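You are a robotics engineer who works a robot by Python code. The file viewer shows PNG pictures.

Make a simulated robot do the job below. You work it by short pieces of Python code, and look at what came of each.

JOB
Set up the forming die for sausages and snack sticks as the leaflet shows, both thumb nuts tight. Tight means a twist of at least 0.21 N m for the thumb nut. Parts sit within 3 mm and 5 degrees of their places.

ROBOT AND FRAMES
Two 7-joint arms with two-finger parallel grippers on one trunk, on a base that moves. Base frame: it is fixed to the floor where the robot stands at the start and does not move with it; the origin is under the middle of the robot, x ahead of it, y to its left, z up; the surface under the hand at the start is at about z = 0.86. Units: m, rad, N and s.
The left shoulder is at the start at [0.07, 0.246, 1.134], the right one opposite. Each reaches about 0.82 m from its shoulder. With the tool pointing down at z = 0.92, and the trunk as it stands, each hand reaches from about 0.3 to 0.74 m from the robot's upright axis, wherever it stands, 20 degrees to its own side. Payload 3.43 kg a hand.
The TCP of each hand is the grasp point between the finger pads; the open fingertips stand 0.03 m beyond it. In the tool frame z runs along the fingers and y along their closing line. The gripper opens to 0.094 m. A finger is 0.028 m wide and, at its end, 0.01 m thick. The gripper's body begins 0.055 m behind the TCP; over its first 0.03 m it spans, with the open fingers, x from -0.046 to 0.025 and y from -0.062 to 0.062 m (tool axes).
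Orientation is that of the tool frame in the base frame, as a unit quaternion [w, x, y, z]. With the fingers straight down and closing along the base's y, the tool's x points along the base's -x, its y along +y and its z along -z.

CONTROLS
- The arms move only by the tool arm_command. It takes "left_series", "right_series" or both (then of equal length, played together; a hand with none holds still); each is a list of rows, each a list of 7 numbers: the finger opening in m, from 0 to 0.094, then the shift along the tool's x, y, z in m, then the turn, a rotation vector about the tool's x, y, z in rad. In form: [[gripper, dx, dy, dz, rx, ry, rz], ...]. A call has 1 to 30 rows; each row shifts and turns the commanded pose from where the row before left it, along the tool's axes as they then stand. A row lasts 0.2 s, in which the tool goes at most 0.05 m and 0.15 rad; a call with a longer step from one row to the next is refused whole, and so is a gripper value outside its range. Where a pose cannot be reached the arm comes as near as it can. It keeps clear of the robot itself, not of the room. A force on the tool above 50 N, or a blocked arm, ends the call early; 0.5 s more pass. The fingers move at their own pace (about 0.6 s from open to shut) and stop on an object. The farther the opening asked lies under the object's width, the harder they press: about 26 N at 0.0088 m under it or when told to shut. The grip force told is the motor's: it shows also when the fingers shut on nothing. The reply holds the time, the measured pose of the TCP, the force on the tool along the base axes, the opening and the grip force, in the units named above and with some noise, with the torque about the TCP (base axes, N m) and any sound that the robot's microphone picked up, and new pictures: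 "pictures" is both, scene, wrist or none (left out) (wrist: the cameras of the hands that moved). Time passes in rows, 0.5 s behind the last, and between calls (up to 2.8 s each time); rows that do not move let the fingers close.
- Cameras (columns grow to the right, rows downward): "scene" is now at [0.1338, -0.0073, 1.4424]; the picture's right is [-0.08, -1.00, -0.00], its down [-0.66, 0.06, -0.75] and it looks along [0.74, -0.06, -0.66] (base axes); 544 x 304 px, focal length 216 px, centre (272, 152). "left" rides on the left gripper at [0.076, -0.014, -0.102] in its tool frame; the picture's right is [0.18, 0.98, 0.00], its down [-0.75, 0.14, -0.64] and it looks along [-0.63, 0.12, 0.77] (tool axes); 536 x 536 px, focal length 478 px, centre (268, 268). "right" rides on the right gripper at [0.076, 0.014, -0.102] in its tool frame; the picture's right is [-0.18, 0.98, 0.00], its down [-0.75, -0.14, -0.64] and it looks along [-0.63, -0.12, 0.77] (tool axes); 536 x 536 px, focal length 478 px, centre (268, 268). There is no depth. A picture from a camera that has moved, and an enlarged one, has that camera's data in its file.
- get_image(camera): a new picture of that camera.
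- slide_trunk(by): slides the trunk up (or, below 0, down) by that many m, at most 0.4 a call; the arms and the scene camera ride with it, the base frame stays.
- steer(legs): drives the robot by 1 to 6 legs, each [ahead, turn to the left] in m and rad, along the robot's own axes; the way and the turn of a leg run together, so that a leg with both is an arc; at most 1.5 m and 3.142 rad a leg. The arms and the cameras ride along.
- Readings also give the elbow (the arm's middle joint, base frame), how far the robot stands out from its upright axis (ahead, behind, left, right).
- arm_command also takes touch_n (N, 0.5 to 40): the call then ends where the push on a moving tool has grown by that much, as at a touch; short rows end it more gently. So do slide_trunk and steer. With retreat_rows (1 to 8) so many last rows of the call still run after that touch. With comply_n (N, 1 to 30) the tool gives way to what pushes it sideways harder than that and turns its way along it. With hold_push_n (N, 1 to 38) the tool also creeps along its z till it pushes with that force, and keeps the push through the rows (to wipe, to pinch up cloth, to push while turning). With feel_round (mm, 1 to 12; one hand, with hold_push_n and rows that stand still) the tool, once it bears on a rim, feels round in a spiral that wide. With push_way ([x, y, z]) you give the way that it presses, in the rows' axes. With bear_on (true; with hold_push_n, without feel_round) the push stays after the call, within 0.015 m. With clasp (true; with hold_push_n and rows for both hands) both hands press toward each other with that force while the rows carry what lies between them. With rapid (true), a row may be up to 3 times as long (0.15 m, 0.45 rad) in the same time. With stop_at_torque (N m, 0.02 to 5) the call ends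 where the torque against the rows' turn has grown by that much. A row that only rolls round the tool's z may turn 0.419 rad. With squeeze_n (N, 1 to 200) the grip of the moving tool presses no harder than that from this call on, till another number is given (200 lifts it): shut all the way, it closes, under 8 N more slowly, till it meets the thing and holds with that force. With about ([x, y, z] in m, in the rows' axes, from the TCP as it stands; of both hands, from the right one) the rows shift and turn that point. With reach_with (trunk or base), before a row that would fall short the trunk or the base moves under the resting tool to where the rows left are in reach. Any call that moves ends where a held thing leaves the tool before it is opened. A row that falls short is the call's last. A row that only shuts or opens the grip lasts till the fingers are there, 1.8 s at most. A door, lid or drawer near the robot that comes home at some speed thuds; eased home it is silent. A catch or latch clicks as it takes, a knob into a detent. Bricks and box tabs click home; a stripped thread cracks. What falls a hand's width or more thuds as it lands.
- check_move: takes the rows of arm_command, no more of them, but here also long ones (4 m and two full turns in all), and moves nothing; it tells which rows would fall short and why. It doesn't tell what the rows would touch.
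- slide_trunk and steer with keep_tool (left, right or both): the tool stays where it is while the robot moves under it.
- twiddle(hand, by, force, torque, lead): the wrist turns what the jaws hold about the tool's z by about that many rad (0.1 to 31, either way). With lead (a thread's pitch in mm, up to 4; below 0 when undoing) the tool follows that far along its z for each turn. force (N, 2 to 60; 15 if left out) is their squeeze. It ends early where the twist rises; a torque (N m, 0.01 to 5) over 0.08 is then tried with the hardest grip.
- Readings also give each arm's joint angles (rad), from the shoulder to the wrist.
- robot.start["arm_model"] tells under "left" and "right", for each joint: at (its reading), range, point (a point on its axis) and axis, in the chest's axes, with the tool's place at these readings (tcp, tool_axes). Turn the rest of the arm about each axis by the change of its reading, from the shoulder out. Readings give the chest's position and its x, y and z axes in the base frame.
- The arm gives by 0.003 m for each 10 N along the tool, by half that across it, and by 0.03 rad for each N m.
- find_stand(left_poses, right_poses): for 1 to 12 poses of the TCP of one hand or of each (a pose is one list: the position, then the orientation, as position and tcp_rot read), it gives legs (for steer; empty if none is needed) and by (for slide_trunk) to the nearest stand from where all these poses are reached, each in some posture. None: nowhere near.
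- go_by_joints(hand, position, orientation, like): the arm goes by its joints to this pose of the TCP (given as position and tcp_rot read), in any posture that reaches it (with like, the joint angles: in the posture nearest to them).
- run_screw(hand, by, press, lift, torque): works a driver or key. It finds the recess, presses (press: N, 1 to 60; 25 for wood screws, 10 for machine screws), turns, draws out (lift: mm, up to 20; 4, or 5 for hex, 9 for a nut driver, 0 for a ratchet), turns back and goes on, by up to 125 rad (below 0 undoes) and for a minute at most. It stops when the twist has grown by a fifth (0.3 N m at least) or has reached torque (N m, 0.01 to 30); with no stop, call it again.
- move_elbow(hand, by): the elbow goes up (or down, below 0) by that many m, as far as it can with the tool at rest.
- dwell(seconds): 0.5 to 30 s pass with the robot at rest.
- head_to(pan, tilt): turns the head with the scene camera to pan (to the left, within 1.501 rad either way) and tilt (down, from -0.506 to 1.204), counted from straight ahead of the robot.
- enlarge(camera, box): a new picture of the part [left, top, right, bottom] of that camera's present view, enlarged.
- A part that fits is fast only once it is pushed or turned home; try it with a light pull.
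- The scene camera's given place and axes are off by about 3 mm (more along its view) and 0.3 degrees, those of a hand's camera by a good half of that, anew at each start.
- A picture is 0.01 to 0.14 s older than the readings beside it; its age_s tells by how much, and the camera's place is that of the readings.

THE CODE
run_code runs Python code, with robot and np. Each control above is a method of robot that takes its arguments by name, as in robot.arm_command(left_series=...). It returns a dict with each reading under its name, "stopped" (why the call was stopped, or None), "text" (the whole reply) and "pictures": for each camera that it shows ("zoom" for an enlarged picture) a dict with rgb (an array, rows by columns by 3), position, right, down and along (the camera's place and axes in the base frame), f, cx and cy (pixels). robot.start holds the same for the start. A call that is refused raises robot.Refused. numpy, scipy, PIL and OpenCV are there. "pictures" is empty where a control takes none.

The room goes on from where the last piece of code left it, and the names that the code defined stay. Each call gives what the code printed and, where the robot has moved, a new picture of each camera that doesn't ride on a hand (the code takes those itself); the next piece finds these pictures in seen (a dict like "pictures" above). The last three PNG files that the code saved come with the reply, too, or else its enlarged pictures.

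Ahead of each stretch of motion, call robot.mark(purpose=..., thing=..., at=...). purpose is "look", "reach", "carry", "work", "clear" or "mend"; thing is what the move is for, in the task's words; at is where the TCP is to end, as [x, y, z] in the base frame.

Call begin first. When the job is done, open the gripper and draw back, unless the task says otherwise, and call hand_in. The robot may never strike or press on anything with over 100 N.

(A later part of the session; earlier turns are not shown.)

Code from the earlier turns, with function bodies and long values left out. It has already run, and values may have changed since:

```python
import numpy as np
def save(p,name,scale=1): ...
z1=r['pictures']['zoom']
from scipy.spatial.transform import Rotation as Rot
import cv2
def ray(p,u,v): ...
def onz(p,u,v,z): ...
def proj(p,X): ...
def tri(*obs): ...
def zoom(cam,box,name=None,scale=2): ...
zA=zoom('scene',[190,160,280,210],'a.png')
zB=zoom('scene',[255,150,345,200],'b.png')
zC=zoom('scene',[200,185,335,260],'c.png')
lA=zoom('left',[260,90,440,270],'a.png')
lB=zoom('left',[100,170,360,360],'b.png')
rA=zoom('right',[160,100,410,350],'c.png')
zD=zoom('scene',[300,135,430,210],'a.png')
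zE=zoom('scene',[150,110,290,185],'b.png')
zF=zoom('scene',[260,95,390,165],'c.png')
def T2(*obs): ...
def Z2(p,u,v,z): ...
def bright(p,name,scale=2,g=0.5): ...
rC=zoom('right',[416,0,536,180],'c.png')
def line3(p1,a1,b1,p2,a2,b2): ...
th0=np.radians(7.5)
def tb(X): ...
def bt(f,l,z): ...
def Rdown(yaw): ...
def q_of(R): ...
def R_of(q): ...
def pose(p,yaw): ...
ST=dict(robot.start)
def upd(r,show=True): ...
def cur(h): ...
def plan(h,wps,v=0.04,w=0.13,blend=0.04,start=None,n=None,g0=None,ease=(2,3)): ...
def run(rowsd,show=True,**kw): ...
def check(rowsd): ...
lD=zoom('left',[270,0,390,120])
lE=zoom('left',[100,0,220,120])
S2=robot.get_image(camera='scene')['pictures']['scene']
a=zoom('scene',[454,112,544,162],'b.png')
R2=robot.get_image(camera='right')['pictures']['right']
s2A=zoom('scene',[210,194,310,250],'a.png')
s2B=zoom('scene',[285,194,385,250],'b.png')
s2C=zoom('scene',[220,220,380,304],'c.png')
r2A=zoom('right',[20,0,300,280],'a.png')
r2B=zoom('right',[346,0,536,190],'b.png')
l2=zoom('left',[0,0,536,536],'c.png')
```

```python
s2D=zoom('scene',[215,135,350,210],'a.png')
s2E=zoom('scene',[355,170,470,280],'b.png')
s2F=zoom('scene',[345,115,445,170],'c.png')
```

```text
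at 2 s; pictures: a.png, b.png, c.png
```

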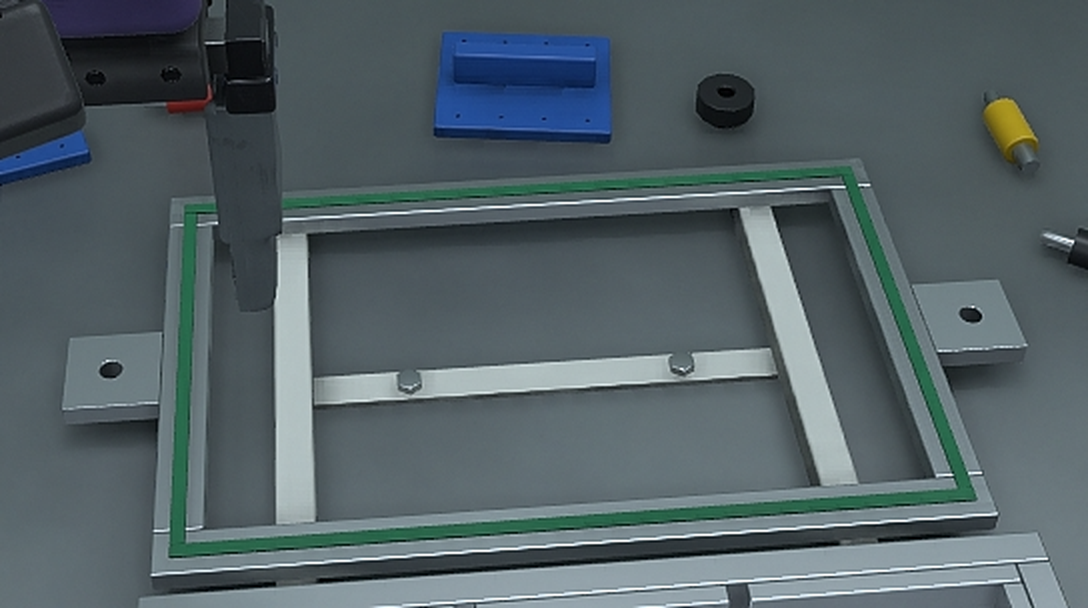

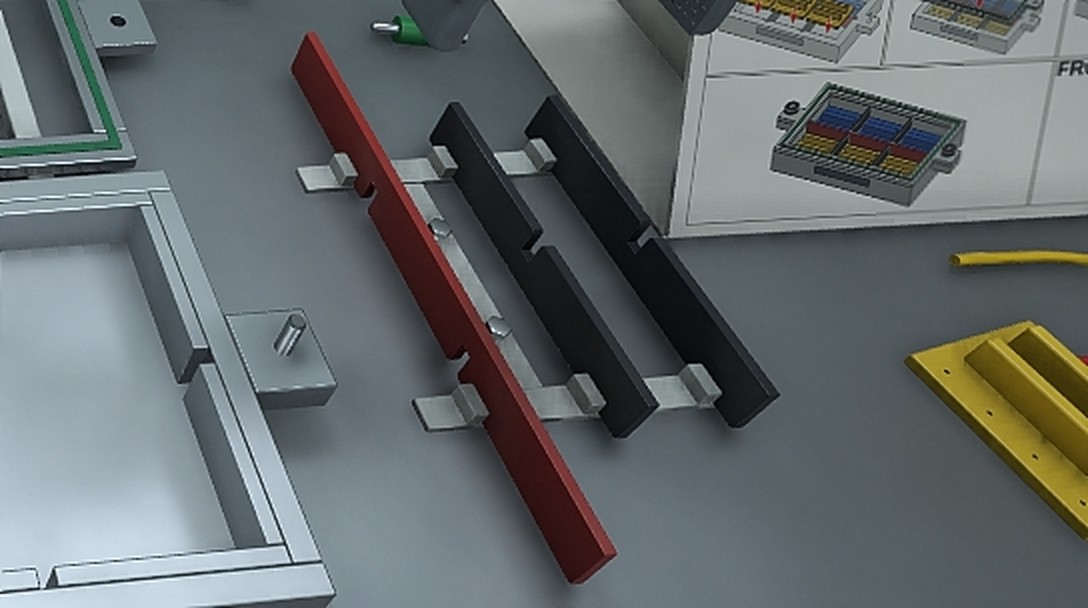

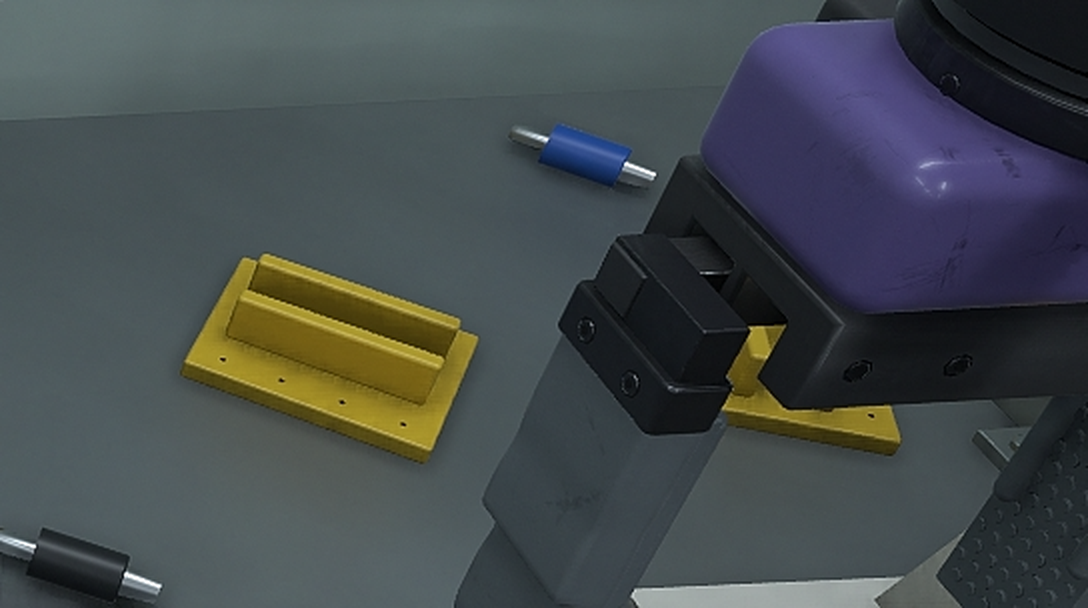

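```python
from scipy.optimize import least_squares
PR={}  # name -> (prior, sigma)
def par(**k):
    for n,v in k.items(): PR[n]=v if isinstance(v,tuple) else (v,0.05)
par(df=.557,dl=-.1,dy=0,dz=.905,OL=.165,OW=.105,IL=.145,IW=.085,SD=.007,SP=.049,SW=.0038,FD=.034,tz=.857,STU=.185,SH=.025,EW=.02,EL=.205,
    ff=.79,fl=-.1,fy=0,fz=.88,GL=.158,GW=.098,bz=.891,bt=.003,bL=.09,rL=.15,bH=.032,bN=.004,
    b1f=.61,b1l=-.455,b1y=0,b2f=.61,b2l=-.515,b2y=0,rf=.61,rl=-.395,ry=0)
for c,sp,sr in (('scene',.003,.005),('left',.0018,.003),('right',.0018,.003)):
    for i in range(3): PR[f'{c}_t{i}']=(0,sp*(1.5 if i==2 else 1)); PR[f'{c}_r{i}']=(0,sr)
V={k:v[0] for k,v in PR.items()}
OBS=[]
def loc(V,pre,a,b,z):
    y=V[pre+'y']; c,s=np.cos(y),np.sin(y)
    return bt(V[pre+'f']+c*a-s*b,V[pre+'l']+s*a+c*b,z)
SHOT={}
def shot(cam,p):
    key=(cam,)+tuple(np.round(p['position'],5))+tuple(np.round(p['along'],5))
    if key not in SHOT:
        n=f's{len(SHOT)}'; SHOT[key]=n
    return SHOT[key]
def corr(cam,p,V_=None,useshot=True):
    V_=V if V_ is None else V_
    s=shot(cam,p) if useshot else 'none'
    M=np.stack([p['right'],p['down'],p['along']],1)
    t=np.array([V_[f'{cam}_t{i}']+V_.get(f'{s}_t{i}',0) for i in range(3)]); r=np.array([V_[f'{cam}_r{i}']+V_.get(f'{s}_r{i}',0) for i in range(3)])
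    M2=M@cv2.Rodrigues(r.astype(float))[0]
    q=dict(p); q['position']=np.array(p['position'])+M@t; q['right'],q['down'],q['along']=M2.T
    return q
def ob(cam,p,lst,sig=1.0,sc=2):
    s=shot(cam,p)
    for i in range(3):
        PR.setdefault(f'{s}_t{i}',(0,.0005 if cam!='scene' else .0003)); PR.setdefault(f'{s}_r{i}',(0,.001 if cam!='scene' else .0004))
    out=[]
    for e,u,v in lst:
        if e[0]=='@':
            n,z=e[1:].split(':')
            if n+'_x' not in PR:
                X=onz(p,u/sc,v/sc,float(z))
                for i,a in enumerate('xyz'): PR[n+'_'+a]=(X[i],0.05)
            e=f'A([{n}_x,{n}_y,{n}_z])'
        out.append((e,compile(e,'e','eval'),u/sc,v/sc))
    OBS.append((cam,p,out,sig))
def env(V):
    E=dict(V); E['A']=np.array
    E['D']=lambda a,b,z=0: loc(V,'d',a,b,V['dz']+z)
    E['F']=lambda a,b,z=0: loc(V,'f',a,b,V['fz']+z)
    for n in ('b1','b2','r'): E[n.upper()]=(lambda n:lambda a,b,z=0: loc(V,n,a,b,V['bz']+z))(n)
    E['P']=lambda n,a,b,z=0: loc(V,n,a,b,V['tz']+z)
    return E
def solve(show=(),thr=1.5):
    names=list(PR); x0=np.array([V.get(n,PR[n][0]) for n in names]); pm=np.array([PR[n][0] for n in names]); ps=np.array([PR[n][1] for n in names])
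    def res(x,rep=False):
        W=dict(zip(names,x)); E=env(W); out=[]
        for k,(cam,p,lst,sig) in enumerate(OBS):
            q=corr(cam,p,W); X=np.array([eval(c,E) for _,c,_,_ in lst]); d=proj(q,X)-np.array([[u,v] for _,_,u,v in lst])
            if rep:
                for l,dd in zip(lst,d):
                    if np.abs(dd).max()>thr: print('  res',k,cam,l[0],dd.round(1))
            out.append(d.ravel()/sig/0.7)
        out=np.concatenate(out)
        if rep: print('rms',np.sqrt(np.mean(out**2))*.7)
        out=np.sign(out)*np.sqrt(2*4*(np.sqrt(1+out**2/4)-1))
        return np.r_[out,(x-pm)/ps]
    s=least_squares(res,x0,x_scale=0.001,max_nfev=15); V.update(zip(names,s.x)); res(s.x,True)
    sd=dict(zip(names,np.sqrt(np.diag(np.linalg.inv(s.jac.T@s.jac)))))
    print(', '.join(f'{n}={V[n]*1000:.1f}±{sd[n]*1000:.1f}' for n in names if (n in show if show else not (n[0]=='s' and n[1].isdigit()))))
    return sd
ob('scene',zA,[('D(0,STU,SH)',166,412),('D(-EW,EL)',109,557),('D(EW,EL)',115,430),('D(OW,OL)',272,162),('D(IW,IL)',349,206),('D(IW,IL,-FD)',369,286),('D(SW,IL)',357,438),('D(-SW,IL)',358,462),('F(-GW,GL)',309,136),('D(IW+SD,IL+SD)',319,190),('D(IW,-SP+SW)',1021,98),('D(IW,-SP-SW)',1047,94)])
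ob('scene',zB,[('D(0,-STU,SH)',827,292),('D(-EW,-EL)',905,402),('D(OW,-OL)',612,113),('D(IW,-IL)',571,168),('D(IW,-IL,-FD)',557,252),('D(SW,-IL)',664,373),('D(-SW,-IL)',674,395),('F(-GW,-GL)',546,101),('D(IW,-SP+SW)',235,218),('D(IW,-SP-SW)',261,214),('D(IW+SD,-IL-SD)',586,147)])
ob('scene',zC,[('D(-OW,OL)',107,364),('D(-OW,-OL)',1041,181),('D(-IW,IL)',166,297),('D(-IW,-IL)',968,143),('D(-IW,SP+SW)',435,247),('D(-IW,SP-SW)',456,243),('D(-IW,-SP+SW)',706,195),('D(-IW,-SP-SW)',727,191),('D(-OW,-OL,tz-dz)',1017,260),('D(-OW,OL,tz-dz)',135,440),('D(-IW-SD,IL+SD)',146,321),('D(-IW-SD,-IL-SD)',995,159)])
ob('left',lA,[('D(0,STU,SH)',698,458),('D(-EW,EL)',851,200),('D(EW,EL)',780,503),('D(OW,OL)',371,1027),('D(IW,IL)',245,904),('D(IW,IL,-FD)',229,760),('D(SW,IL)',308,366),('D(-SW,IL)',315,304),('D(IW+SD,IL+SD)',293,953)],1.5)
ob('left',lB,[('D(IW,SP+SW)',364,424),('D(IW,SP-SW)',323,422),('F(-GW,GL)',857,571),('F(0,STU)',926,859),('F(-OW,OL)',889,545)])
ob('left',lD,[('D(-IW,IL)',256,62),('D(-IW-SD,OL)',421,2)],1.5,1)
ob('left',lE,[('D(-IW,SP+SW)',320,21),('D(-IW,SP-SW)',261,18)],1.5,1)
ob('right',rC,[('D(-OW,-OL)',872,420),('D(-IW-SD,-IL-SD)',993,499),('D(-IW,-IL)',1068,545),('D(-OW,-OL,tz-dz)',709,283)],1.5)
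ob('right',rA,[('R(-rL,bt)',647,146),('R(-rL,-bt)',616,153),('R(-rL,bt,-bH)',634,68),('R(-rL,-bt,-bH)',605,75),('B1(-bL,bt)',428,517),('B1(-bL,-bt)',400,523),('B1(-bL,bt,-bH)',429,427),('B2(-bL,bt)',142,597),('B2(-bL,-bt)',115,602),('B2(-bL,bt,-bH)',160,503),('B1(bN,bt)',564,848),('B1(bN,-bt)',540,853),('B1(-bN,-bt)',531,832),('B2(bN,bt)',311,905),('B2(bN,-bt)',288,910),('B2(-bN,-bt)',277,893),('@bolt1:.865',626,624),('@bolt2:.865',692,813)])
ob('scene',zD,[('R(-rL,bt)',554,527),('R(-rL,-bt)',566,524),('R(-rL,bt,-bH)',530,577),('R(rL,bt)',235,44),('R(rL,-bt)',245,43),('B1(-bL,bt)',608,381),('B1(-bL,-bt)',620,379),('B1(-bL,bt,-bH)',585,433),('B1(bL,bt)',400,103),('B1(bL,-bt)',410,102),('B2(-bL,bt)',739,360),('B2(-bL,-bt)',750,358),('B2(bL,bt)',514,86),('B2(bL,-bt)',524,85),('@bolt1:0',457,335),('@bolt2:0',394,242)])
ob('scene',zE,[('F(0,STU)',447,358),('F(GW,-GL)',1062,161),('@nut2:.875',958,116)])
ob('scene',zF,[('F(0,-STU)',329,402),('F(GW,-GL)',224,296),('@nut2:.875',111,248)])
ob('scene',s2A,[('D(0,STU,SH)',107,498),('D(EW,EL)',54,484),('D(OW,OL)',243,162),('D(IW,IL)',316,224),('D(IW,IL,-FD)',331,295),('D(IW+SD,IL+SD)',287,200),('D(SW,IL)',306,525),('D(-SW,IL)',305,558),('D(IW,SP+SW)',668,195),('D(IW,SP-SW)',699,193),('D(IW,-SP+SW)',1037,168),('F(-GW,GL)',283,109),('F(-OW,OL)',259,132)])
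ob('scene',s2B,[('D(0,-STU,SH)',902,370),('D(EW,-EL)',912,346),('D(-EW,-EL)',979,496),('D(OW,-OL)',639,73),('D(IW,-IL)',593,142),('D(IW,-IL,-FD)',567,215),('D(IW+SD,-IL-SD)',611,116),('D(SW,-IL)',699,424),('D(-SW,-IL)',711,455),('D(IW,-SP+SW)',224,168),('D(IW,-SP-SW)',253,166),('F(-GW,-GL)',557,30),('F(-OW,-OL)',587,50)])
ob('scene',s2C,[('D(-OW,OL)',49,527),('D(-OW,-OL)',1053,428),('D(-IW,IL)',117,448),('D(-IW,-IL)',969,367),('D(-IW,SP+SW)',393,424),('D(-IW,SP-SW)',417,422),('D(-IW,-SP+SW)',684,396),('D(-IW,-SP-SW)',707,394),('D(-OW,-OL,tz-dz)',1004,483),('D(-OW,OL,tz-dz)',70,577),('D(-IW-SD,IL+SD)',91,478),('D(-IW-SD,-IL-SD)',1000,391)])
ob('right',r2A,[('R(rL,bt)',942,945),('R(rL,-bt)',918,949),('B1(bL,bt)',604,763),('B1(bL,-bt)',579,767),('B1(bL,bt,-bH)',625,682),('B1(bN,bt)',456,357),('B1(bN,-bt)',427,361),('B1(-bN,-bt)',409,311),('B2(bN,bt)',145,419),('B2(bN,-bt)',116,423),('B2(-bN,-bt)',91,374),('@bolt1:0',558,74),('@bolt2:0',655,400)])
ob('right',r2B,[('D(OW,-OL)',437,639),('D(IW,-IL)',622,430),('D(IW+SD,-IL-SD)',549,513),('D(OW,-OL,tz-dz)',338,486),('F(-OW,-OL)',382,759)],1.5)
ob('right',R2,[('F(0,-STU)',778,494),('F(GW,-GL)',841,639),('F(EW,-EL)',737,534)])
ob('left',l2,[('D(OW,OL)',536,138),('D(IW+SD,IL+SD)',502,90),('F(-GW,GL)',498,212),('F(GW,GL)',438,601),('F(0,STU)',529,444),('F(-OW,OL)',520,194),('F(EW,EL)',563,487)])
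ob('scene',s2D,[('F(0,STU)',111,369),('F(0,-STU)',970,314),('F(-GW,GL)',169,558),('F(-GW,-GL)',977,499),('F(GW,GL)',184,205),('F(GW,-GL)',851,167),('@nut2:0',726,91)])
ob('scene',s2E,[('R(-rL,bt)',604,556),('R(-rL,-bt)',617,554),('R(rL,bt)',307,33),('R(rL,-bt)',316,32),('B1(-bL,bt)',647,407),('B1(-bL,-bt)',659,406),('B1(bL,bt)',449,103),('B1(bL,-bt)',458,102),('B2(-bL,-bt)',780,396),('B2(bL,bt)',548,96),('B2(bL,-bt)',557,95),('@bolt1:0',499,325),('@bolt2:0',440,226)])
import time; t=time.time(); sd=solve(); print(time.time()-t)
print({k:round(v*1000,1) for k,v in V.items() if k[0]=='s' and k[1].isdigit()})
```

```text
res 5 left D(-IW,IL) [ 2.3 -1.8]
  res 8 right B2(-bL,bt) [-0.3 -1.5]
  res 8 right B1(bN,bt) [0.6 1.8]
  res 8 right B1(bN,-bt) [0.7 2.1]
  res 8 right B2(bN,bt) [0.3 3.2]
  res 8 right B2(bN,-bt) [0.6 3.4]
rms 0.5681557934918341
df=557.2±1.5, dl=-98.1±1.3, dy=3.4±1.6, dz=911.7±1.8, OL=164.3±0.4, OW=104.5±0.3, IL=144.1±0.3, IW=84.1±0.2, SD=7.7±0.1, SP=48.8±0.1, SW=3.9±0.1, FD=35.0±0.3, tz=859.6±1.9, STU=185.5±0.4, SH=26.5±0.3, EW=19.3±0.1, EL=204.0±0.5, ff=794.0±1.8, fl=-97.3±1.4, fy=4.1±1.7, fz=885.0±1.9, GL=157.7±0.4, GW=97.3±0.3, bz=896.8±1.8, bt=2.7±0.1, bL=90.3±0.3, rL=150.7±0.4, bH=32.6±0.3, bN=4.3±0.1, b1f=614.1±1.7, b1l=-452.9±1.7, b1y=5.5±2.1, b2f=614.2±1.8, b2l=-513.0±1.8, b2y=6.0±2.7, rf=614.0±1.7, rl=-392.9±1.6, ry=4.1±1.7, scene_t0=-0.8±1.3, scene_r0=5.0±1.1, scene_t1=-2.2±1.3, scene_r1=-1.6±1.4, scene_t2=-1.7±1.7, scene_r2=-2.5±1.2, left_t0=-0.8±1.2, left_r0=1.2±1.7, left_t1=0.6±1.2, left_r1=1.0±1.9, left_t2=-1.8±1.7, left_r2=1.9±1.8, right_t0=0.2±1.4, right_r0=0.1±1.8, right_t1=-1.7±1.3, right_r1=2.4±2.0, right_t2=2.0±1.8, right_r2=-0.1±1.6, bolt1_x=633.9±1.8, bolt1_y=-344.7±1.6, bolt1_z=867.0±2.0, bolt2_x=693.4±1.8, bolt2_y=-336.8±1.6, bolt2_z=866.5±2.0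, nut2_x=983.0±7.2, nut2_y=-81.7±1.8, nut2_z=875.3±5.4
3.026414155960083
{'s0_t0': np.float64(-0.0), 's0_r0': np.float64(0.1), 's0_t1': np.float64(-0.1), 's0_r1': np.float64(-0.1), 's0_t2': np.float64(-0.1), 's0_r2': np.float64(-0.0), 's1_t0': np.float64(0.4), 's1_r0': np.float64(-0.4), 's1_t1': np.float64(0.3), 's1_r1': np.float64(0.8), 's1_t2': np.float64(-0.1), 's1_r2': np.float64(0.2), 's2_t0': np.float64(-0.4), 's2_r0': np.float64(-0.4), 's2_t1': np.float64(-0.2), 's2_r1': np.float64(-0.2), 's2_t2': np.float64(0.2), 's2_r2': np.float64(-0.4), 's3_t0': np.float64(0.0), 's3_r0': np.float64(-0.1), 's3_t1': np.float64(0.1), 's3_r1': np.float64(0.1), 's3_t2': np.float64(0.1), 's3_r2': np.float64(0.0), 's4_t0': np.float64(0.4), 's4_r0': np.float64(0.4), 's4_t1': np.float64(0.0), 's4_r1': np.float64(0.5), 's4_t2': np.float64(-0.1), 's4_r2': np.float64(0.4), 's5_t0': np.float64(-0.4), 's5_r0': np.float64(0.6), 's5_t1': np.float64(-0.3), 's5_r1': np.float64(-0.7), 's5_t2': np.float64(0.1), 's5_r2': np.float64(0.0)}
at 2 s; pictures: none, as the robot has not moved
```

```python
def ZC(cam,p,u,v,z,sc=2): return tb(onz(corr(cam,p),u/sc,v/sc,z))
def TC(*o,sc=2):
    X,e=tri(*[(corr(c,p),u/sc,v/sc) for c,p,u,v in o]); return tb(X),np.round(np.array(e)*1000,1)
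for n,(c,p,l) in {'blue1':('left',l2,[(642,490),(818,396),(723,591)]),'blue1s':('scene',zE,[(91,412),(203,470),(233,313)]),'blue2':('scene',s2D,[(435,128),(612,133),(610,37),(443,32)]),'blue3':('left',l2,[(519,669),(683,656)]),
  'y1':('scene',s2F,[(184,362),(431,450),(479,334),(244,257)]),'y2':('scene',zF,[(817,233),(961,245),(937,163),(804,153)]),'y3':('scene',s2E,[(910,355),(1030,321)])}.items():
    print(n,[ZC(c,p,u,v,.868) for u,v in l])
print('leaf BL',TC(('scene',zD,651,232),('scene',s2E,668,238),('right',rA,187,879),('right',r2A,42,433)))
# leaflet: left edge up
print('leaf row line',TC(('scene',zD,673,34),('scene',s2E,707,77),('right',R2,12,448)))
print('leaf inner BL',TC(('scene',zD,672,213),('scene',s2E,688,225),('right',rA,152,915),('right',R2,37,246)))
o,d=ray(corr('scene',z1),179,38); o=tb(o); d=tb(d); print('top',o+d*(-0.546-o[1])/d[1])
```

```text
blue1 [array([0.8202, 0.1463, 0.868 ]), array([0.7575, 0.2081, 0.868 ]), array([0.875 , 0.2028, 0.868 ])]
blue1s [array([0.8089, 0.2643, 0.868 ]), array([0.7555, 0.2055, 0.868 ]), array([0.8731, 0.2033, 0.868 ])]
blue2 [array([ 0.956 , -0.0603,  0.868 ]), array([ 0.945 , -0.1486,  0.868 ]), array([ 1.0223, -0.1591,  0.868 ]), array([ 1.034 , -0.0703,  0.868 ])]
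blue3 [array([0.9508, 0.111 , 0.868 ]), array([0.9248, 0.1962, 0.868 ])]
y1 [array([ 0.9425, -0.4435,  0.868 ]), array([ 0.8872, -0.5135,  0.868 ]), array([ 0.9494, -0.5631,  0.868 ]), array([ 1.0035, -0.4929,  0.868 ])]
y2 [array([ 0.9046, -0.612 ,  0.868 ]), array([ 0.8761, -0.6862,  0.868 ]), array([ 0.9595, -0.7217,  0.868 ]), array([ 0.987 , -0.6485,  0.868 ])]
y3 [array([ 0.5501, -0.6239,  0.868 ]), array([ 0.5625, -0.7013,  0.868 ])]
leaf BL (array([ 0.6277, -0.5484,  0.8639]), array([0.8, 0.3, 0.9, 0.1]))
leaf row line (array([ 0.6749, -0.5606,  0.944 ]), array([0.2, 0.4, 0.2]))
leaf inner BL (array([ 0.6307, -0.5582,  0.8712]), array([0.4, 0.4, 0.5, 0.5]))
top [ 0.7672 -0.546   1.1275]
at 2 s; pictures: none, as the robot has not moved
```

```python
def RY(deg): return Rdown(th0+np.radians(deg))
E=env(V)
pb=E['B1'](0,0)
rr=plan('right',[(bt(.612,-.45,1.02),RY(0.3),0.05),(pb+[0,0,0.055],RY(0.3),0.034)])
ll=plan('left',[(bt(.76,.23,1.08),RY(45),0.05)])
print(len(rr),len(ll),check({'right':rr,'left':ll}))
robot.mark(purpose='reach',thing='black divider',at=list(map(float,pb+[0,0,0.008])))
r=run({'right':rr,'left':ll})
r3=zoom('right',[0,0,536,536],'a.png')
s3=zoom('scene',[355,170,470,280],'b.png')
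```

```text
Traceback (most recent call last):
  File "code18", line 6, in <module>
    print(len(rr),len(ll),check({'right':rr,'left':ll}))
                          ~~~~~^^^^^^^^^^^^^^^^^^^^^^^^
  File "code11", line 64, in check
    return robot.check_move(**d)['text']
           ~~~~~~~~~~~~~~~~^^^^^
Refused: give rows for one hand, or as many for the one as for the other
at 2 s; pictures: none, as the robot has not moved
```

```python
def plan2(wd,**kw):
    n=max(len(plan(h,w,**kw)) for h,w in wd.items())
    return {h:plan(h,w,**{**kw,'n':n}) for h,w in wd.items()}
def mark(purpose,thing,at): robot.mark(purpose=purpose,thing=thing,at=[float(x) for x in at])
rows=plan2({'right':[(bt(.612,-.45,1.02),RY(0.3),0.05),(pb+[0,0,0.055],RY(0.3),0.034)],'left':[(bt(.76,.23,1.08),RY(45),0.05)]})
c=check(rows); print(len(rows['left']),c)
if 'short' not in c or 'no row' in c.lower():
    mark('reach','black divider',pb+[0,0,0.008])
    r=run(rows)
    r3=zoom('right',[0,0,536,536],'a.png')
    s3=zoom('scene',[355,170,470,280],'b.png')
```

```text
9 every row is in reach
t 4.4 stopped None base [0.161, 0.0091, 0.129] chest [0.1595, 0.0095, 1.1345]
  left tb [0.7579 0.2294 1.0836] rv [-0.36 -0.09 44.86] F [0.6, -0.2, 0.4] M [-0.04, 0.02, 0.03] w 0.052 g 0.0 q [2.475, 0.119, 0.168, 1.22, 0.239, -1.511, 1.346] elb [0.43  0.266 1.342]
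  right tb [ 0.612  -0.4524  0.9555] rv [0.   0.   0.18] F [0.6, -0.3, -0.9] M [-0.01, 0.02, 0.01] w 0.0331 g 0.0 q [2.192, 1.438, 0.932, 1.822, 1.051, 1.855, 2.906] elb [ 0.289 -0.542  1.157]
  * left joints allow a turn about the tool's z of [5.585, -1.92]
  * right joints allow a turn about the tool's z of [0.0, -5.934]
at 4 s; pictures: scene, a.png, b.png
```

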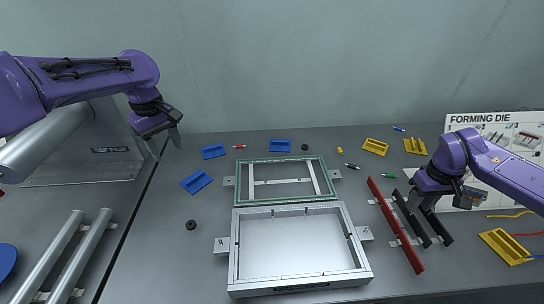

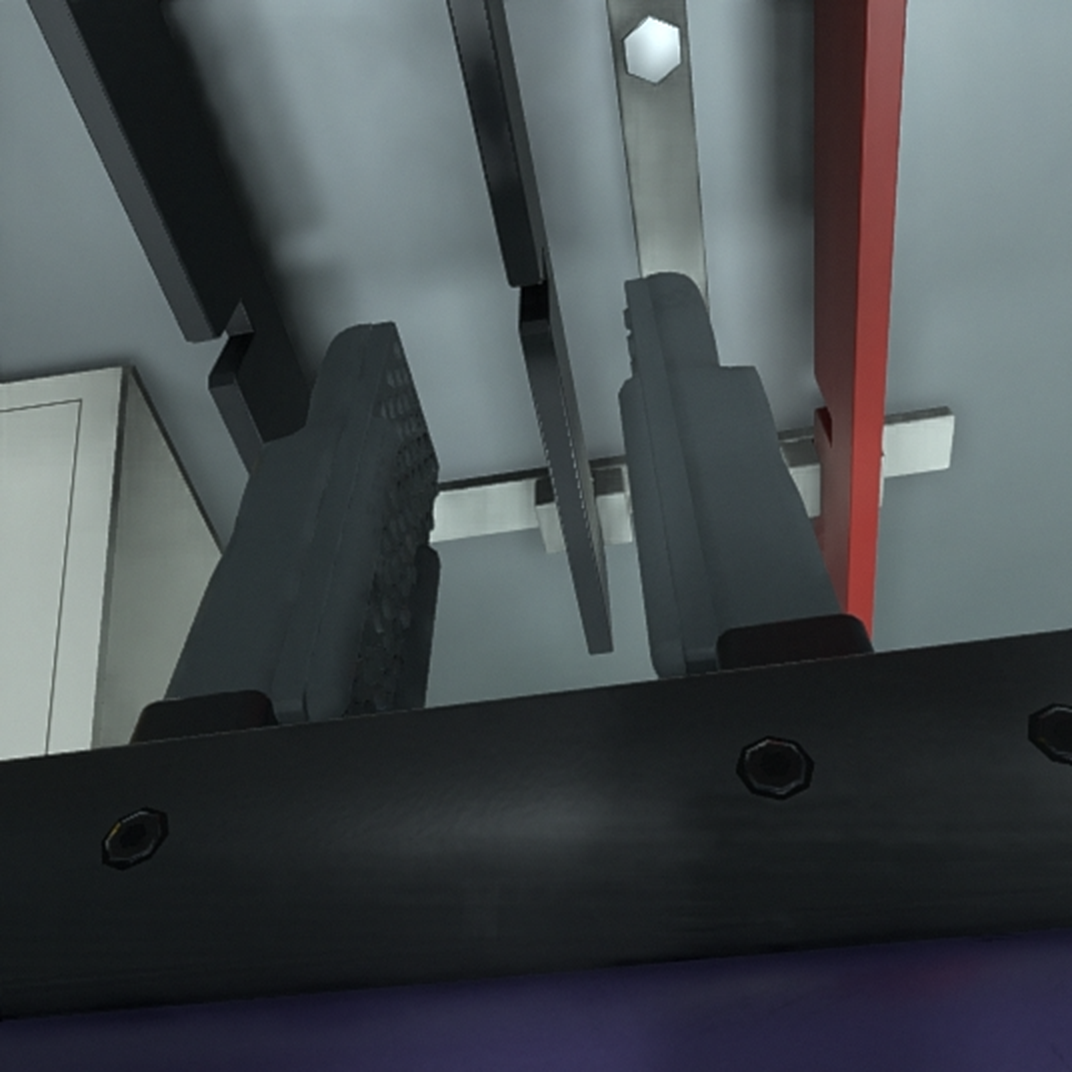

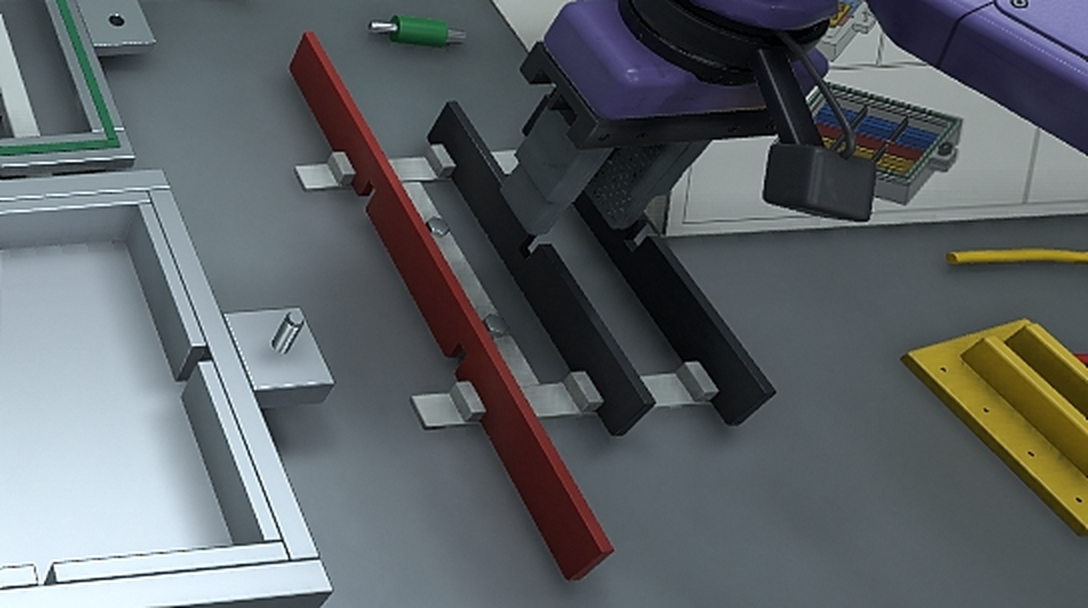

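```python
def mount(h,p):
    P,Rr=cur(h); M=np.stack([p['right'],p['down'],p['along']],1)
    return Rr.inv().apply(np.array(p['position'])-P), Rr.inv().as_matrix()@M
print(mount('right',r3))
l3=zoom('left',[0,0,536,536],'a.png'); print(mount('left',l3))
ob('right',r3,[('B1(bL,bt)',613,652),('B1(bL,-bt)',588,654),('B1(bN,bt)',551,318),('B1(bN,-bt)',518,322),('B1(-bN,-bt)',509,288),('B1(-bN,bt)',544,284),('B2(bN,bt)',237,372),('B2(bN,-bt)',207,377),('B2(-bN,-bt)',187,343),('@bolt1:0',653,50)],1.0)
sd=solve(show=('df','dl','dy','dz','tz','bz','bt','bL','b1f','b1l','b1y','b2f','b2l','b2y','right_t0','right_t1','right_t2'))
a=zoom('scene',[444,108,544,164],'b.png')
s3b=zoom('scene',[160,130,300,240],'c.png')
```

```text
(array([ 0.0763,  0.0139, -0.1015]), array([[-0.1844, -0.7535, -0.6311],
       [ 0.9829, -0.1413, -0.1184],
       [ 0.0001, -0.6421,  0.7666]]))
(array([ 0.0777, -0.015 , -0.101 ]), array([[ 0.1842, -0.7538, -0.6308],
       [ 0.9829,  0.1409,  0.1186],
       [-0.0006, -0.6418,  0.7668]]))
  res 5 left D(-IW,IL) [ 2.3 -1.7]
  res 8 right B2(-bL,bt) [-0.2 -2. ]
  res 8 right B1(bN,-bt) [0.3 1.9]
  res 8 right B2(bN,bt) [0.3 2.6]
  res 8 right B2(bN,-bt) [0.3 2.9]
  res 15 right B1(bN,bt) [-0.1 -1.8]
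  res 15 right B1(-bN,-bt) [0.2 2.1]
  res 15 right B2(bN,bt) [-0.8 -2.3]
  res 15 right B2(-bN,-bt) [1.4 2. ]
  res 21 right B1(bL,bt) [ 0.  -2.2]
  res 21 right B1(bL,-bt) [ 0.8 -1.6]
  res 21 right B1(bN,bt) [-0.7  2.1]
  res 21 right B1(bN,-bt) [0.4 2.8]
rms 0.6356766901302422
df=556.3±1.4, dl=-98.5±1.2, dy=2.4±1.5, dz=912.0±1.7, tz=859.8±1.8, bz=897.2±1.7, bt=2.8±0.0, bL=90.2±0.2, b1f=612.8±1.6, b1l=-452.9±1.5, b1y=4.1±2.0, b2f=612.7±1.7, b2l=-512.8±1.6, b2y=6.2±2.6, right_t0=0.5±1.4, right_t1=-1.5±1.3, right_t2=1.8±1.8
at 4 s; pictures: a.png, b.png, c.png
```

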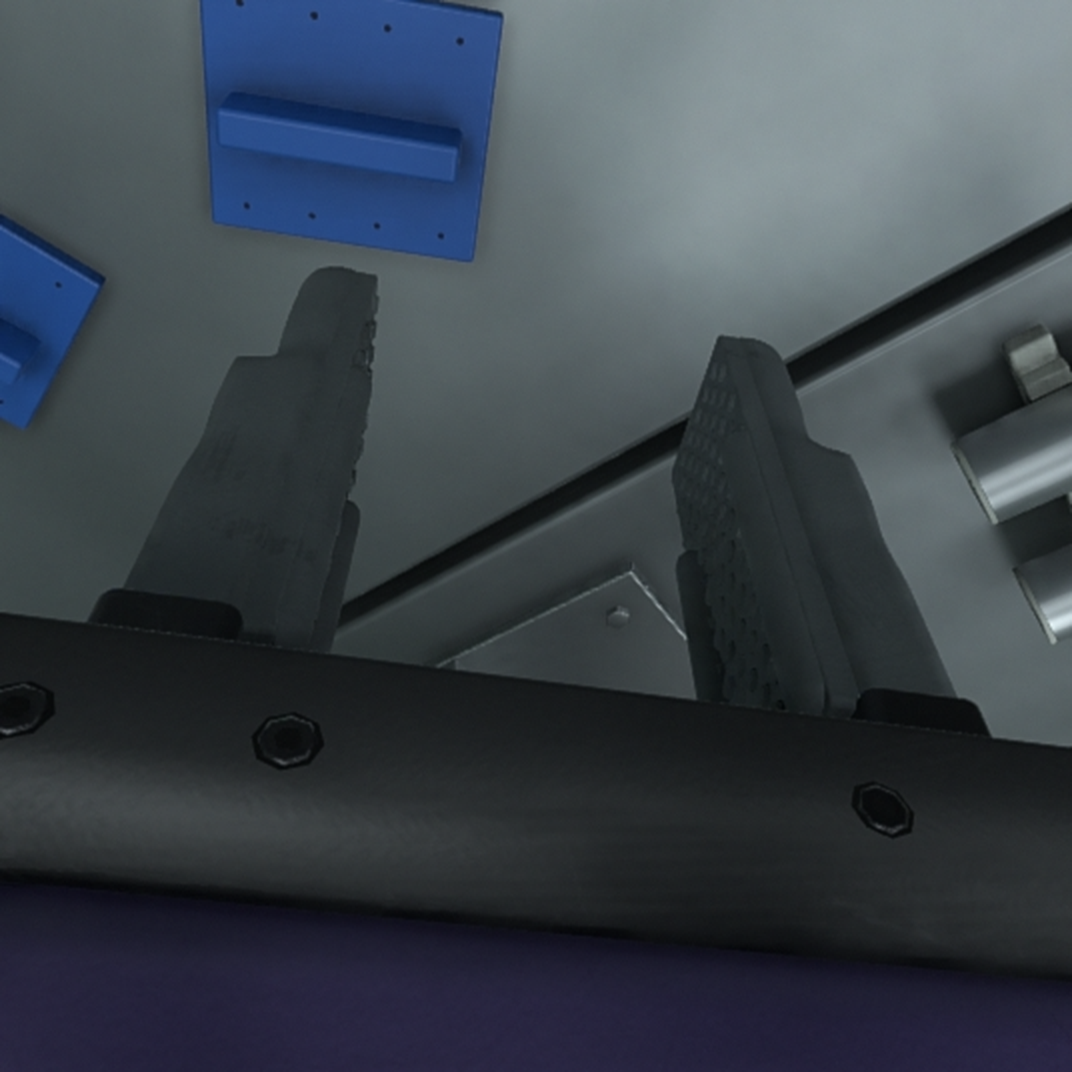

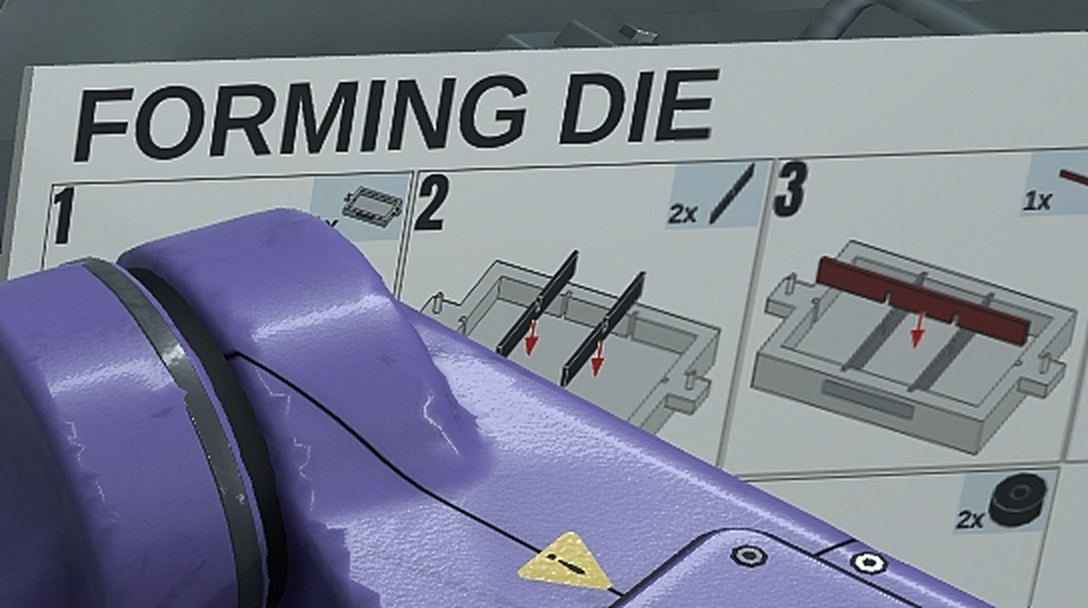

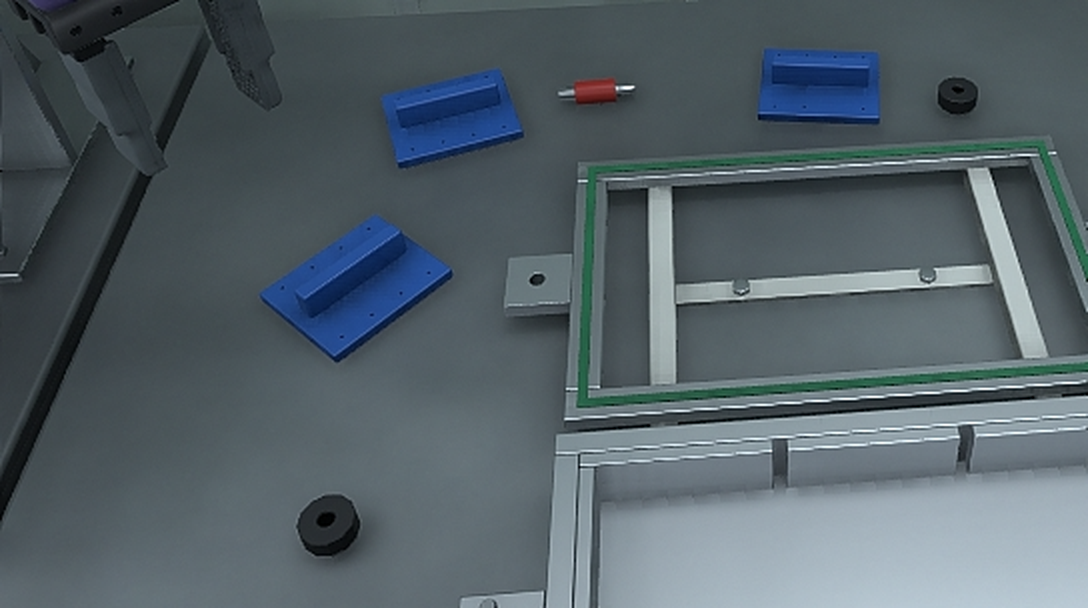

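```python
E=env(V); pb=E['B1'](0,0,0.008); Rg=Rdown(th0+V['b1y']); Rd=Rdown(th0+V['dy'])
print(check({'right':plan('right',[(pb,Rg,.03),(pb+[0,0,.1],Rg,.03),(E['D'](0,V['SP'],.08),Rd,.03),(E['D'](0,V['SP'],.006),Rd,.03)])}))
rows=plan('right',[(pb,Rg,0.024)],v=0.025)+[[0,0,0,0,0,0,0]]
r=run({'right':rows})
r4=zoom('right',[0,0,536,536],'a.png'); print(mount('right',r4), tb(pb))
s4=zoom('scene',[355,170,470,280],'b.png')
```

```text
right hand would fall short: row 11, 12, 13, 14 (row 11: joint 6, 7 at its end (1 is at the shoulder); short by 0.009 m and 0.0 rad; another posture of the arm reaches the last pose; with reach_with the robot looks for a place from which the rows are in reach)
t 6.3 stopped None base [0.161, 0.0091, 0.129] chest [0.1593, 0.0099, 1.1346]
  left tb [0.7578 0.2298 1.0836] rv [-0.36 -0.09 44.86] F [0.3, 0.9, 0.7] M [0.0, -0.02, -0.02] w 0.052 g 0.1 q [2.475, 0.119, 0.168, 1.222, 0.239, -1.511, 1.346] elb [0.43  0.266 1.342]
  right tb [ 0.6131 -0.4533  0.9042] rv [-0.11  0.12  0.18] F [0.0, 1.1, 2.0] M [0.02, -0.09, 0.02] w 0.0056 g 26.6 q [2.096, 1.421, 0.888, 1.808, 1.1, 1.677, 2.986] elb [ 0.296 -0.537  1.149]
  * right joints allow a turn about the tool's z of [0.0, -5.934]
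(array([ 0.0765,  0.0146, -0.1029]), array([[-0.184 , -0.7546, -0.6298],
       [ 0.9829, -0.1423, -0.1167],
       [-0.0015, -0.6405,  0.768 ]])) [ 0.6128 -0.4529  0.9052]
at 6 s; pictures: scene, a.png, b.png
```

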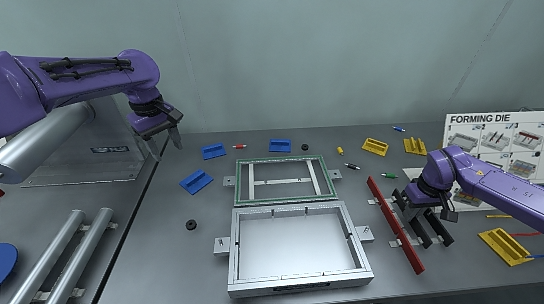

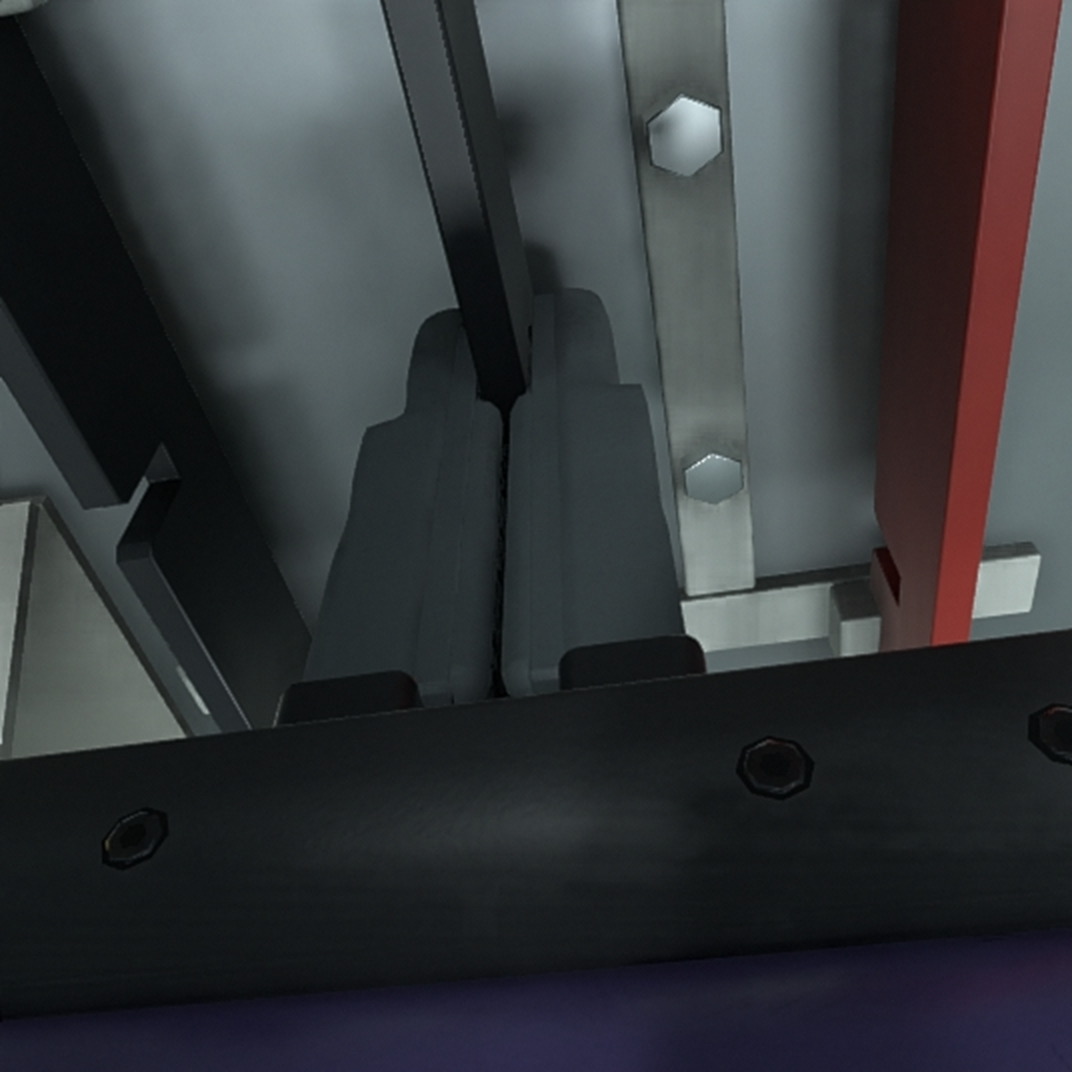

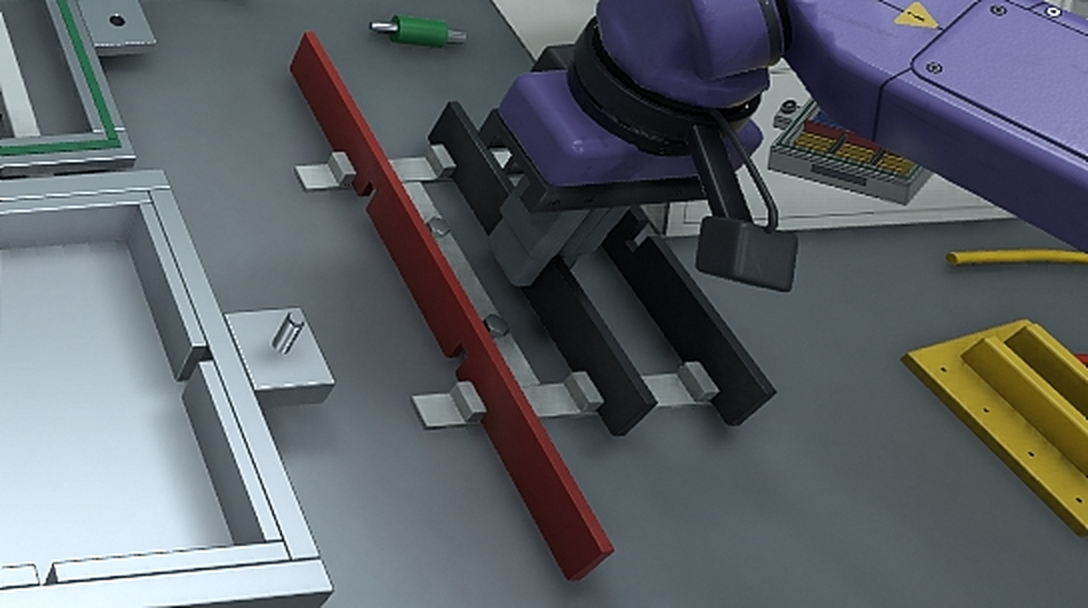

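```python
AM=robot.start['arm_model']
def fk(h,q,allp=False):
    m=AM[h]; Rm=np.eye(3); t=np.zeros(3); pts=[];axs=[]
    for i in range(7):
        a=np.array(m['axis'][i]); a=a/np.linalg.norm(a); p=np.array(m['point'][i])
        pts.append(Rm@p+t); axs.append(Rm@a)
        Ri=cv2.Rodrigues(a*(q[i]-m['at'][i]))[0]
        t=Rm@(p-Ri@p)+t; Rm=Rm@Ri
    P=Rm@np.array(m['tcp'])+t; Rt=Rm@np.array(m['tool_axes']).T
    return (P,Rt,np.array(pts),np.array(axs)) if allp else (P,Rt)
def chest_now(): return np.array(ST['chest position']),np.array(ST['chest axes']).T
def chest_at(f,l,deg,z=1.134): return bt(f,l,z),Rot.from_euler('z',th0+np.radians(deg)).as_matrix()
def ik(h,P,Rr,ch,q0,it=60):
    c,Rc=ch; Pt=Rc.T@(np.array(P)-c); Rt=Rc.T@Rr.as_matrix(); lim=np.array(AM[h]['range']); q=np.array(q0,float)
    for k in range(it):
        p,Rm,pts,axs=fk(h,q,True)
        e=np.r_[Pt-p,0.3*cv2.Rodrigues(Rt@Rm.T)[0].ravel()]
        if np.linalg.norm(e)<2e-4: return q,True
        J=np.r_[np.cross(axs,p-pts).T,0.3*axs.T]
        dq=J.T@np.linalg.solve(J@J.T+1e-4*np.eye(6),e); dq*=min(1,0.4/np.abs(dq).max())
        q=np.clip(q+dq,lim[:,0],lim[:,1])
    return q,False
def margin(h,q): lim=np.array(AM[h]['range']); return np.minimum(q-lim[:,0],lim[:,1]-q).min()
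def postures(h,P,Rr,ch,n=150,pr=True):
    rng=np.random.default_rng(0); lim=np.array(AM[h]['range']); out=[]
    for i in range(n):
        q,ok=ik(h,P,Rr,ch,rng.uniform(lim[:,0],lim[:,1]))
        if ok and all(np.abs(q-o).max()>0.3 for o in out): out.append(q)
    out.sort(key=lambda q:(q[5]>0,q[2]))
    if pr:
        for q in out: print('   ',q.round(2),'elb',tb(ch[0]+ch[1]@fk(h,q,True)[2][3]).round(2),'m',round(margin(h,q),2))
    return out
ch=chest_now(); print(tb(ch[0]+ch[1]@fk('right',ST['right_joint angles'])[0]))
for nm,b in (('left slot',V['SP']),('right slot',-V['SP'])):
    print(nm); postures('right',E['D'](0,b,.006),Rd,ch)
    for yaw in (0,179.9):
        Rt=Rdown(th0+V['dy']+np.radians(yaw))
        print(yaw,check({'right':plan('right',[(pb+[0,0,.1],Rg,0),(E['D'](0,b,.08),Rt,0),(E['D'](0,b,.006),Rt,0)])}))
```

```text
[ 0.613  -0.4532  0.9046]
left slot
    [ 2.72 -0.37  0.47  2.    0.37 -0.7   0.6 ] elb [ 0.36 -0.14  1.37] m 0.04
    [ 2.64 -0.22  0.53  2.    0.04 -0.7   0.85] elb [ 0.39 -0.18  1.37] m 0.18
    [ 2.5  -0.01  0.64  2.   -0.39 -0.8   1.23] elb [ 0.42 -0.24  1.35] m 0.39
    [ 1.94  0.44  1.14  2.   -0.95 -1.42  1.85] elb [ 0.49 -0.36  1.22] m 0.51
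    [ 1.45  0.53  1.61  2.   -1.04 -1.94  2.09] elb [ 0.49 -0.38  1.1 ] m 0.51
    [ 1.17  0.49  1.88  2.   -1.03 -2.27  2.24] elb [ 0.48 -0.37  1.04] m 0.51
    [ 0.86  0.35  2.16  2.   -0.82 -2.86  2.6 ] elb [ 0.45 -0.33  0.96] m 0.0
    [ 2.65 -0.24  0.52  2.    2.86  0.7  -2.68] elb [ 0.38 -0.18  1.37] m 0.0
    [ 2.51 -0.03  0.63  2.    2.38  0.78 -2.36] elb [ 0.42 -0.23  1.35] m 0.37
    [ 2.27  0.24  0.84  2.    1.82  1.06 -2.12] elb [ 0.46 -0.31  1.3 ] m 0.51
    [ 1.82  0.49  1.26  2.    1.24  1.56 -2.14] elb [ 0.49 -0.37  1.19] m 0.51
    [ 1.46  0.53  1.6   2.    0.85  1.93 -2.3 ] elb [ 0.49 -0.38  1.11] m 0.51
    [ 1.07  0.46  1.97  2.    0.29  2.41 -2.67] elb [ 0.47 -0.36  1.01] m 0.33
    [ 0.9   0.38  2.13  2.   -0.12  2.74 -3.  ] elb [ 0.46 -0.34  0.97] m 0.0
0 right hand would fall short: row 11, 12, 13, 14 (row 11: joint 6, 7 at its end (1 is at the shoulder); short by 0.016 m and 0.0 rad; another posture of the arm reaches the last pose; with reach_with the robot looks for a place from which the rows are in reach)
179.9 every row is in reach
right slot
    [-0.82  2.57 -2.42  2.17 -0.89 -1.13  1.5 ] elb [ 0.43 -0.4   1.29] m 0.0
    [-1.15  2.36 -2.08  2.17 -1.01 -1.47  1.71] elb [ 0.44 -0.44  1.21] m 0.0
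    [ 2.77 -0.35  0.22  2.17  0.62 -0.66  0.12] elb [ 0.35 -0.15  1.38] m 0.05
    [ 2.66  0.01  0.35  2.17 -0.16 -0.63  0.75] elb [ 0.39 -0.25  1.38] m 0.3
    [ 2.54  0.29  0.49  2.17 -0.62 -0.81  1.19] elb [ 0.41 -0.33  1.35] m 0.35
    [ 2.28  0.61  0.76  2.17 -0.91 -1.17  1.54] elb [ 0.43 -0.41  1.28] m 0.35
    [ 1.82  0.84  1.24  2.17 -1.03 -1.62  1.78] elb [ 0.44 -0.45  1.18] m 0.35
    [ 1.05  0.81  2.02  2.17 -1.01 -2.28  2.07] elb [ 0.43 -0.45  1.04] m 0.35
    [ 0.72  0.63  2.36  2.17 -0.77 -2.86  2.43] elb [ 0.41 -0.41  0.96] m 0.0
    [-0.82  2.57 -2.42  2.17  1.64  1.13 -2.25] elb [ 0.43 -0.4   1.29] m 0.0
    [ 2.78 -0.4   0.21  2.17 -2.78  0.68  2.85] elb [ 0.35 -0.14  1.37] m 0.0
    [ 2.7  -0.08  0.32  2.17  2.86  0.61 -2.88] elb [ 0.38 -0.22  1.38] m 0.0
    [ 2.49  0.37  0.54  2.17  1.97  0.88 -2.32] elb [ 0.42 -0.35  1.34] m 0.35
    [ 2.14  0.71  0.91  2.17  1.42  1.33 -2.26] elb [ 0.44 -0.43  1.25] m 0.35
    [ 1.79  0.84  1.26  2.17  1.12  1.64 -2.34] elb [ 0.44 -0.45  1.17] m 0.35
    [ 1.47  0.87  1.59  2.17  0.87  1.9  -2.46] elb [ 0.44 -0.46  1.11] m 0.35
    [ 1.11  0.82  1.96  2.17  0.55  2.21 -2.67] elb [ 0.43 -0.45  1.05] m 0.33
    [ 0.83  0.71  2.24  2.17  0.12  2.58 -3.  ] elb [ 0.41 -0.43  0.99] m 0.0
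    [ 0.72  0.63  2.35  2.17 -0.2   2.84  3.  ] elb [ 0.41 -0.41  0.96] m 0.0
0 right hand would fall short: row 11 (row 11: joint 6, 7 at its end (1 is at the shoulder); short by 0.036 m and 0.0 rad; another posture of the arm reaches the last pose; with reach_with the robot looks for a place from which the rows are in reach)
179.9 every row is in reach
at 6 s; pictures: scene
```

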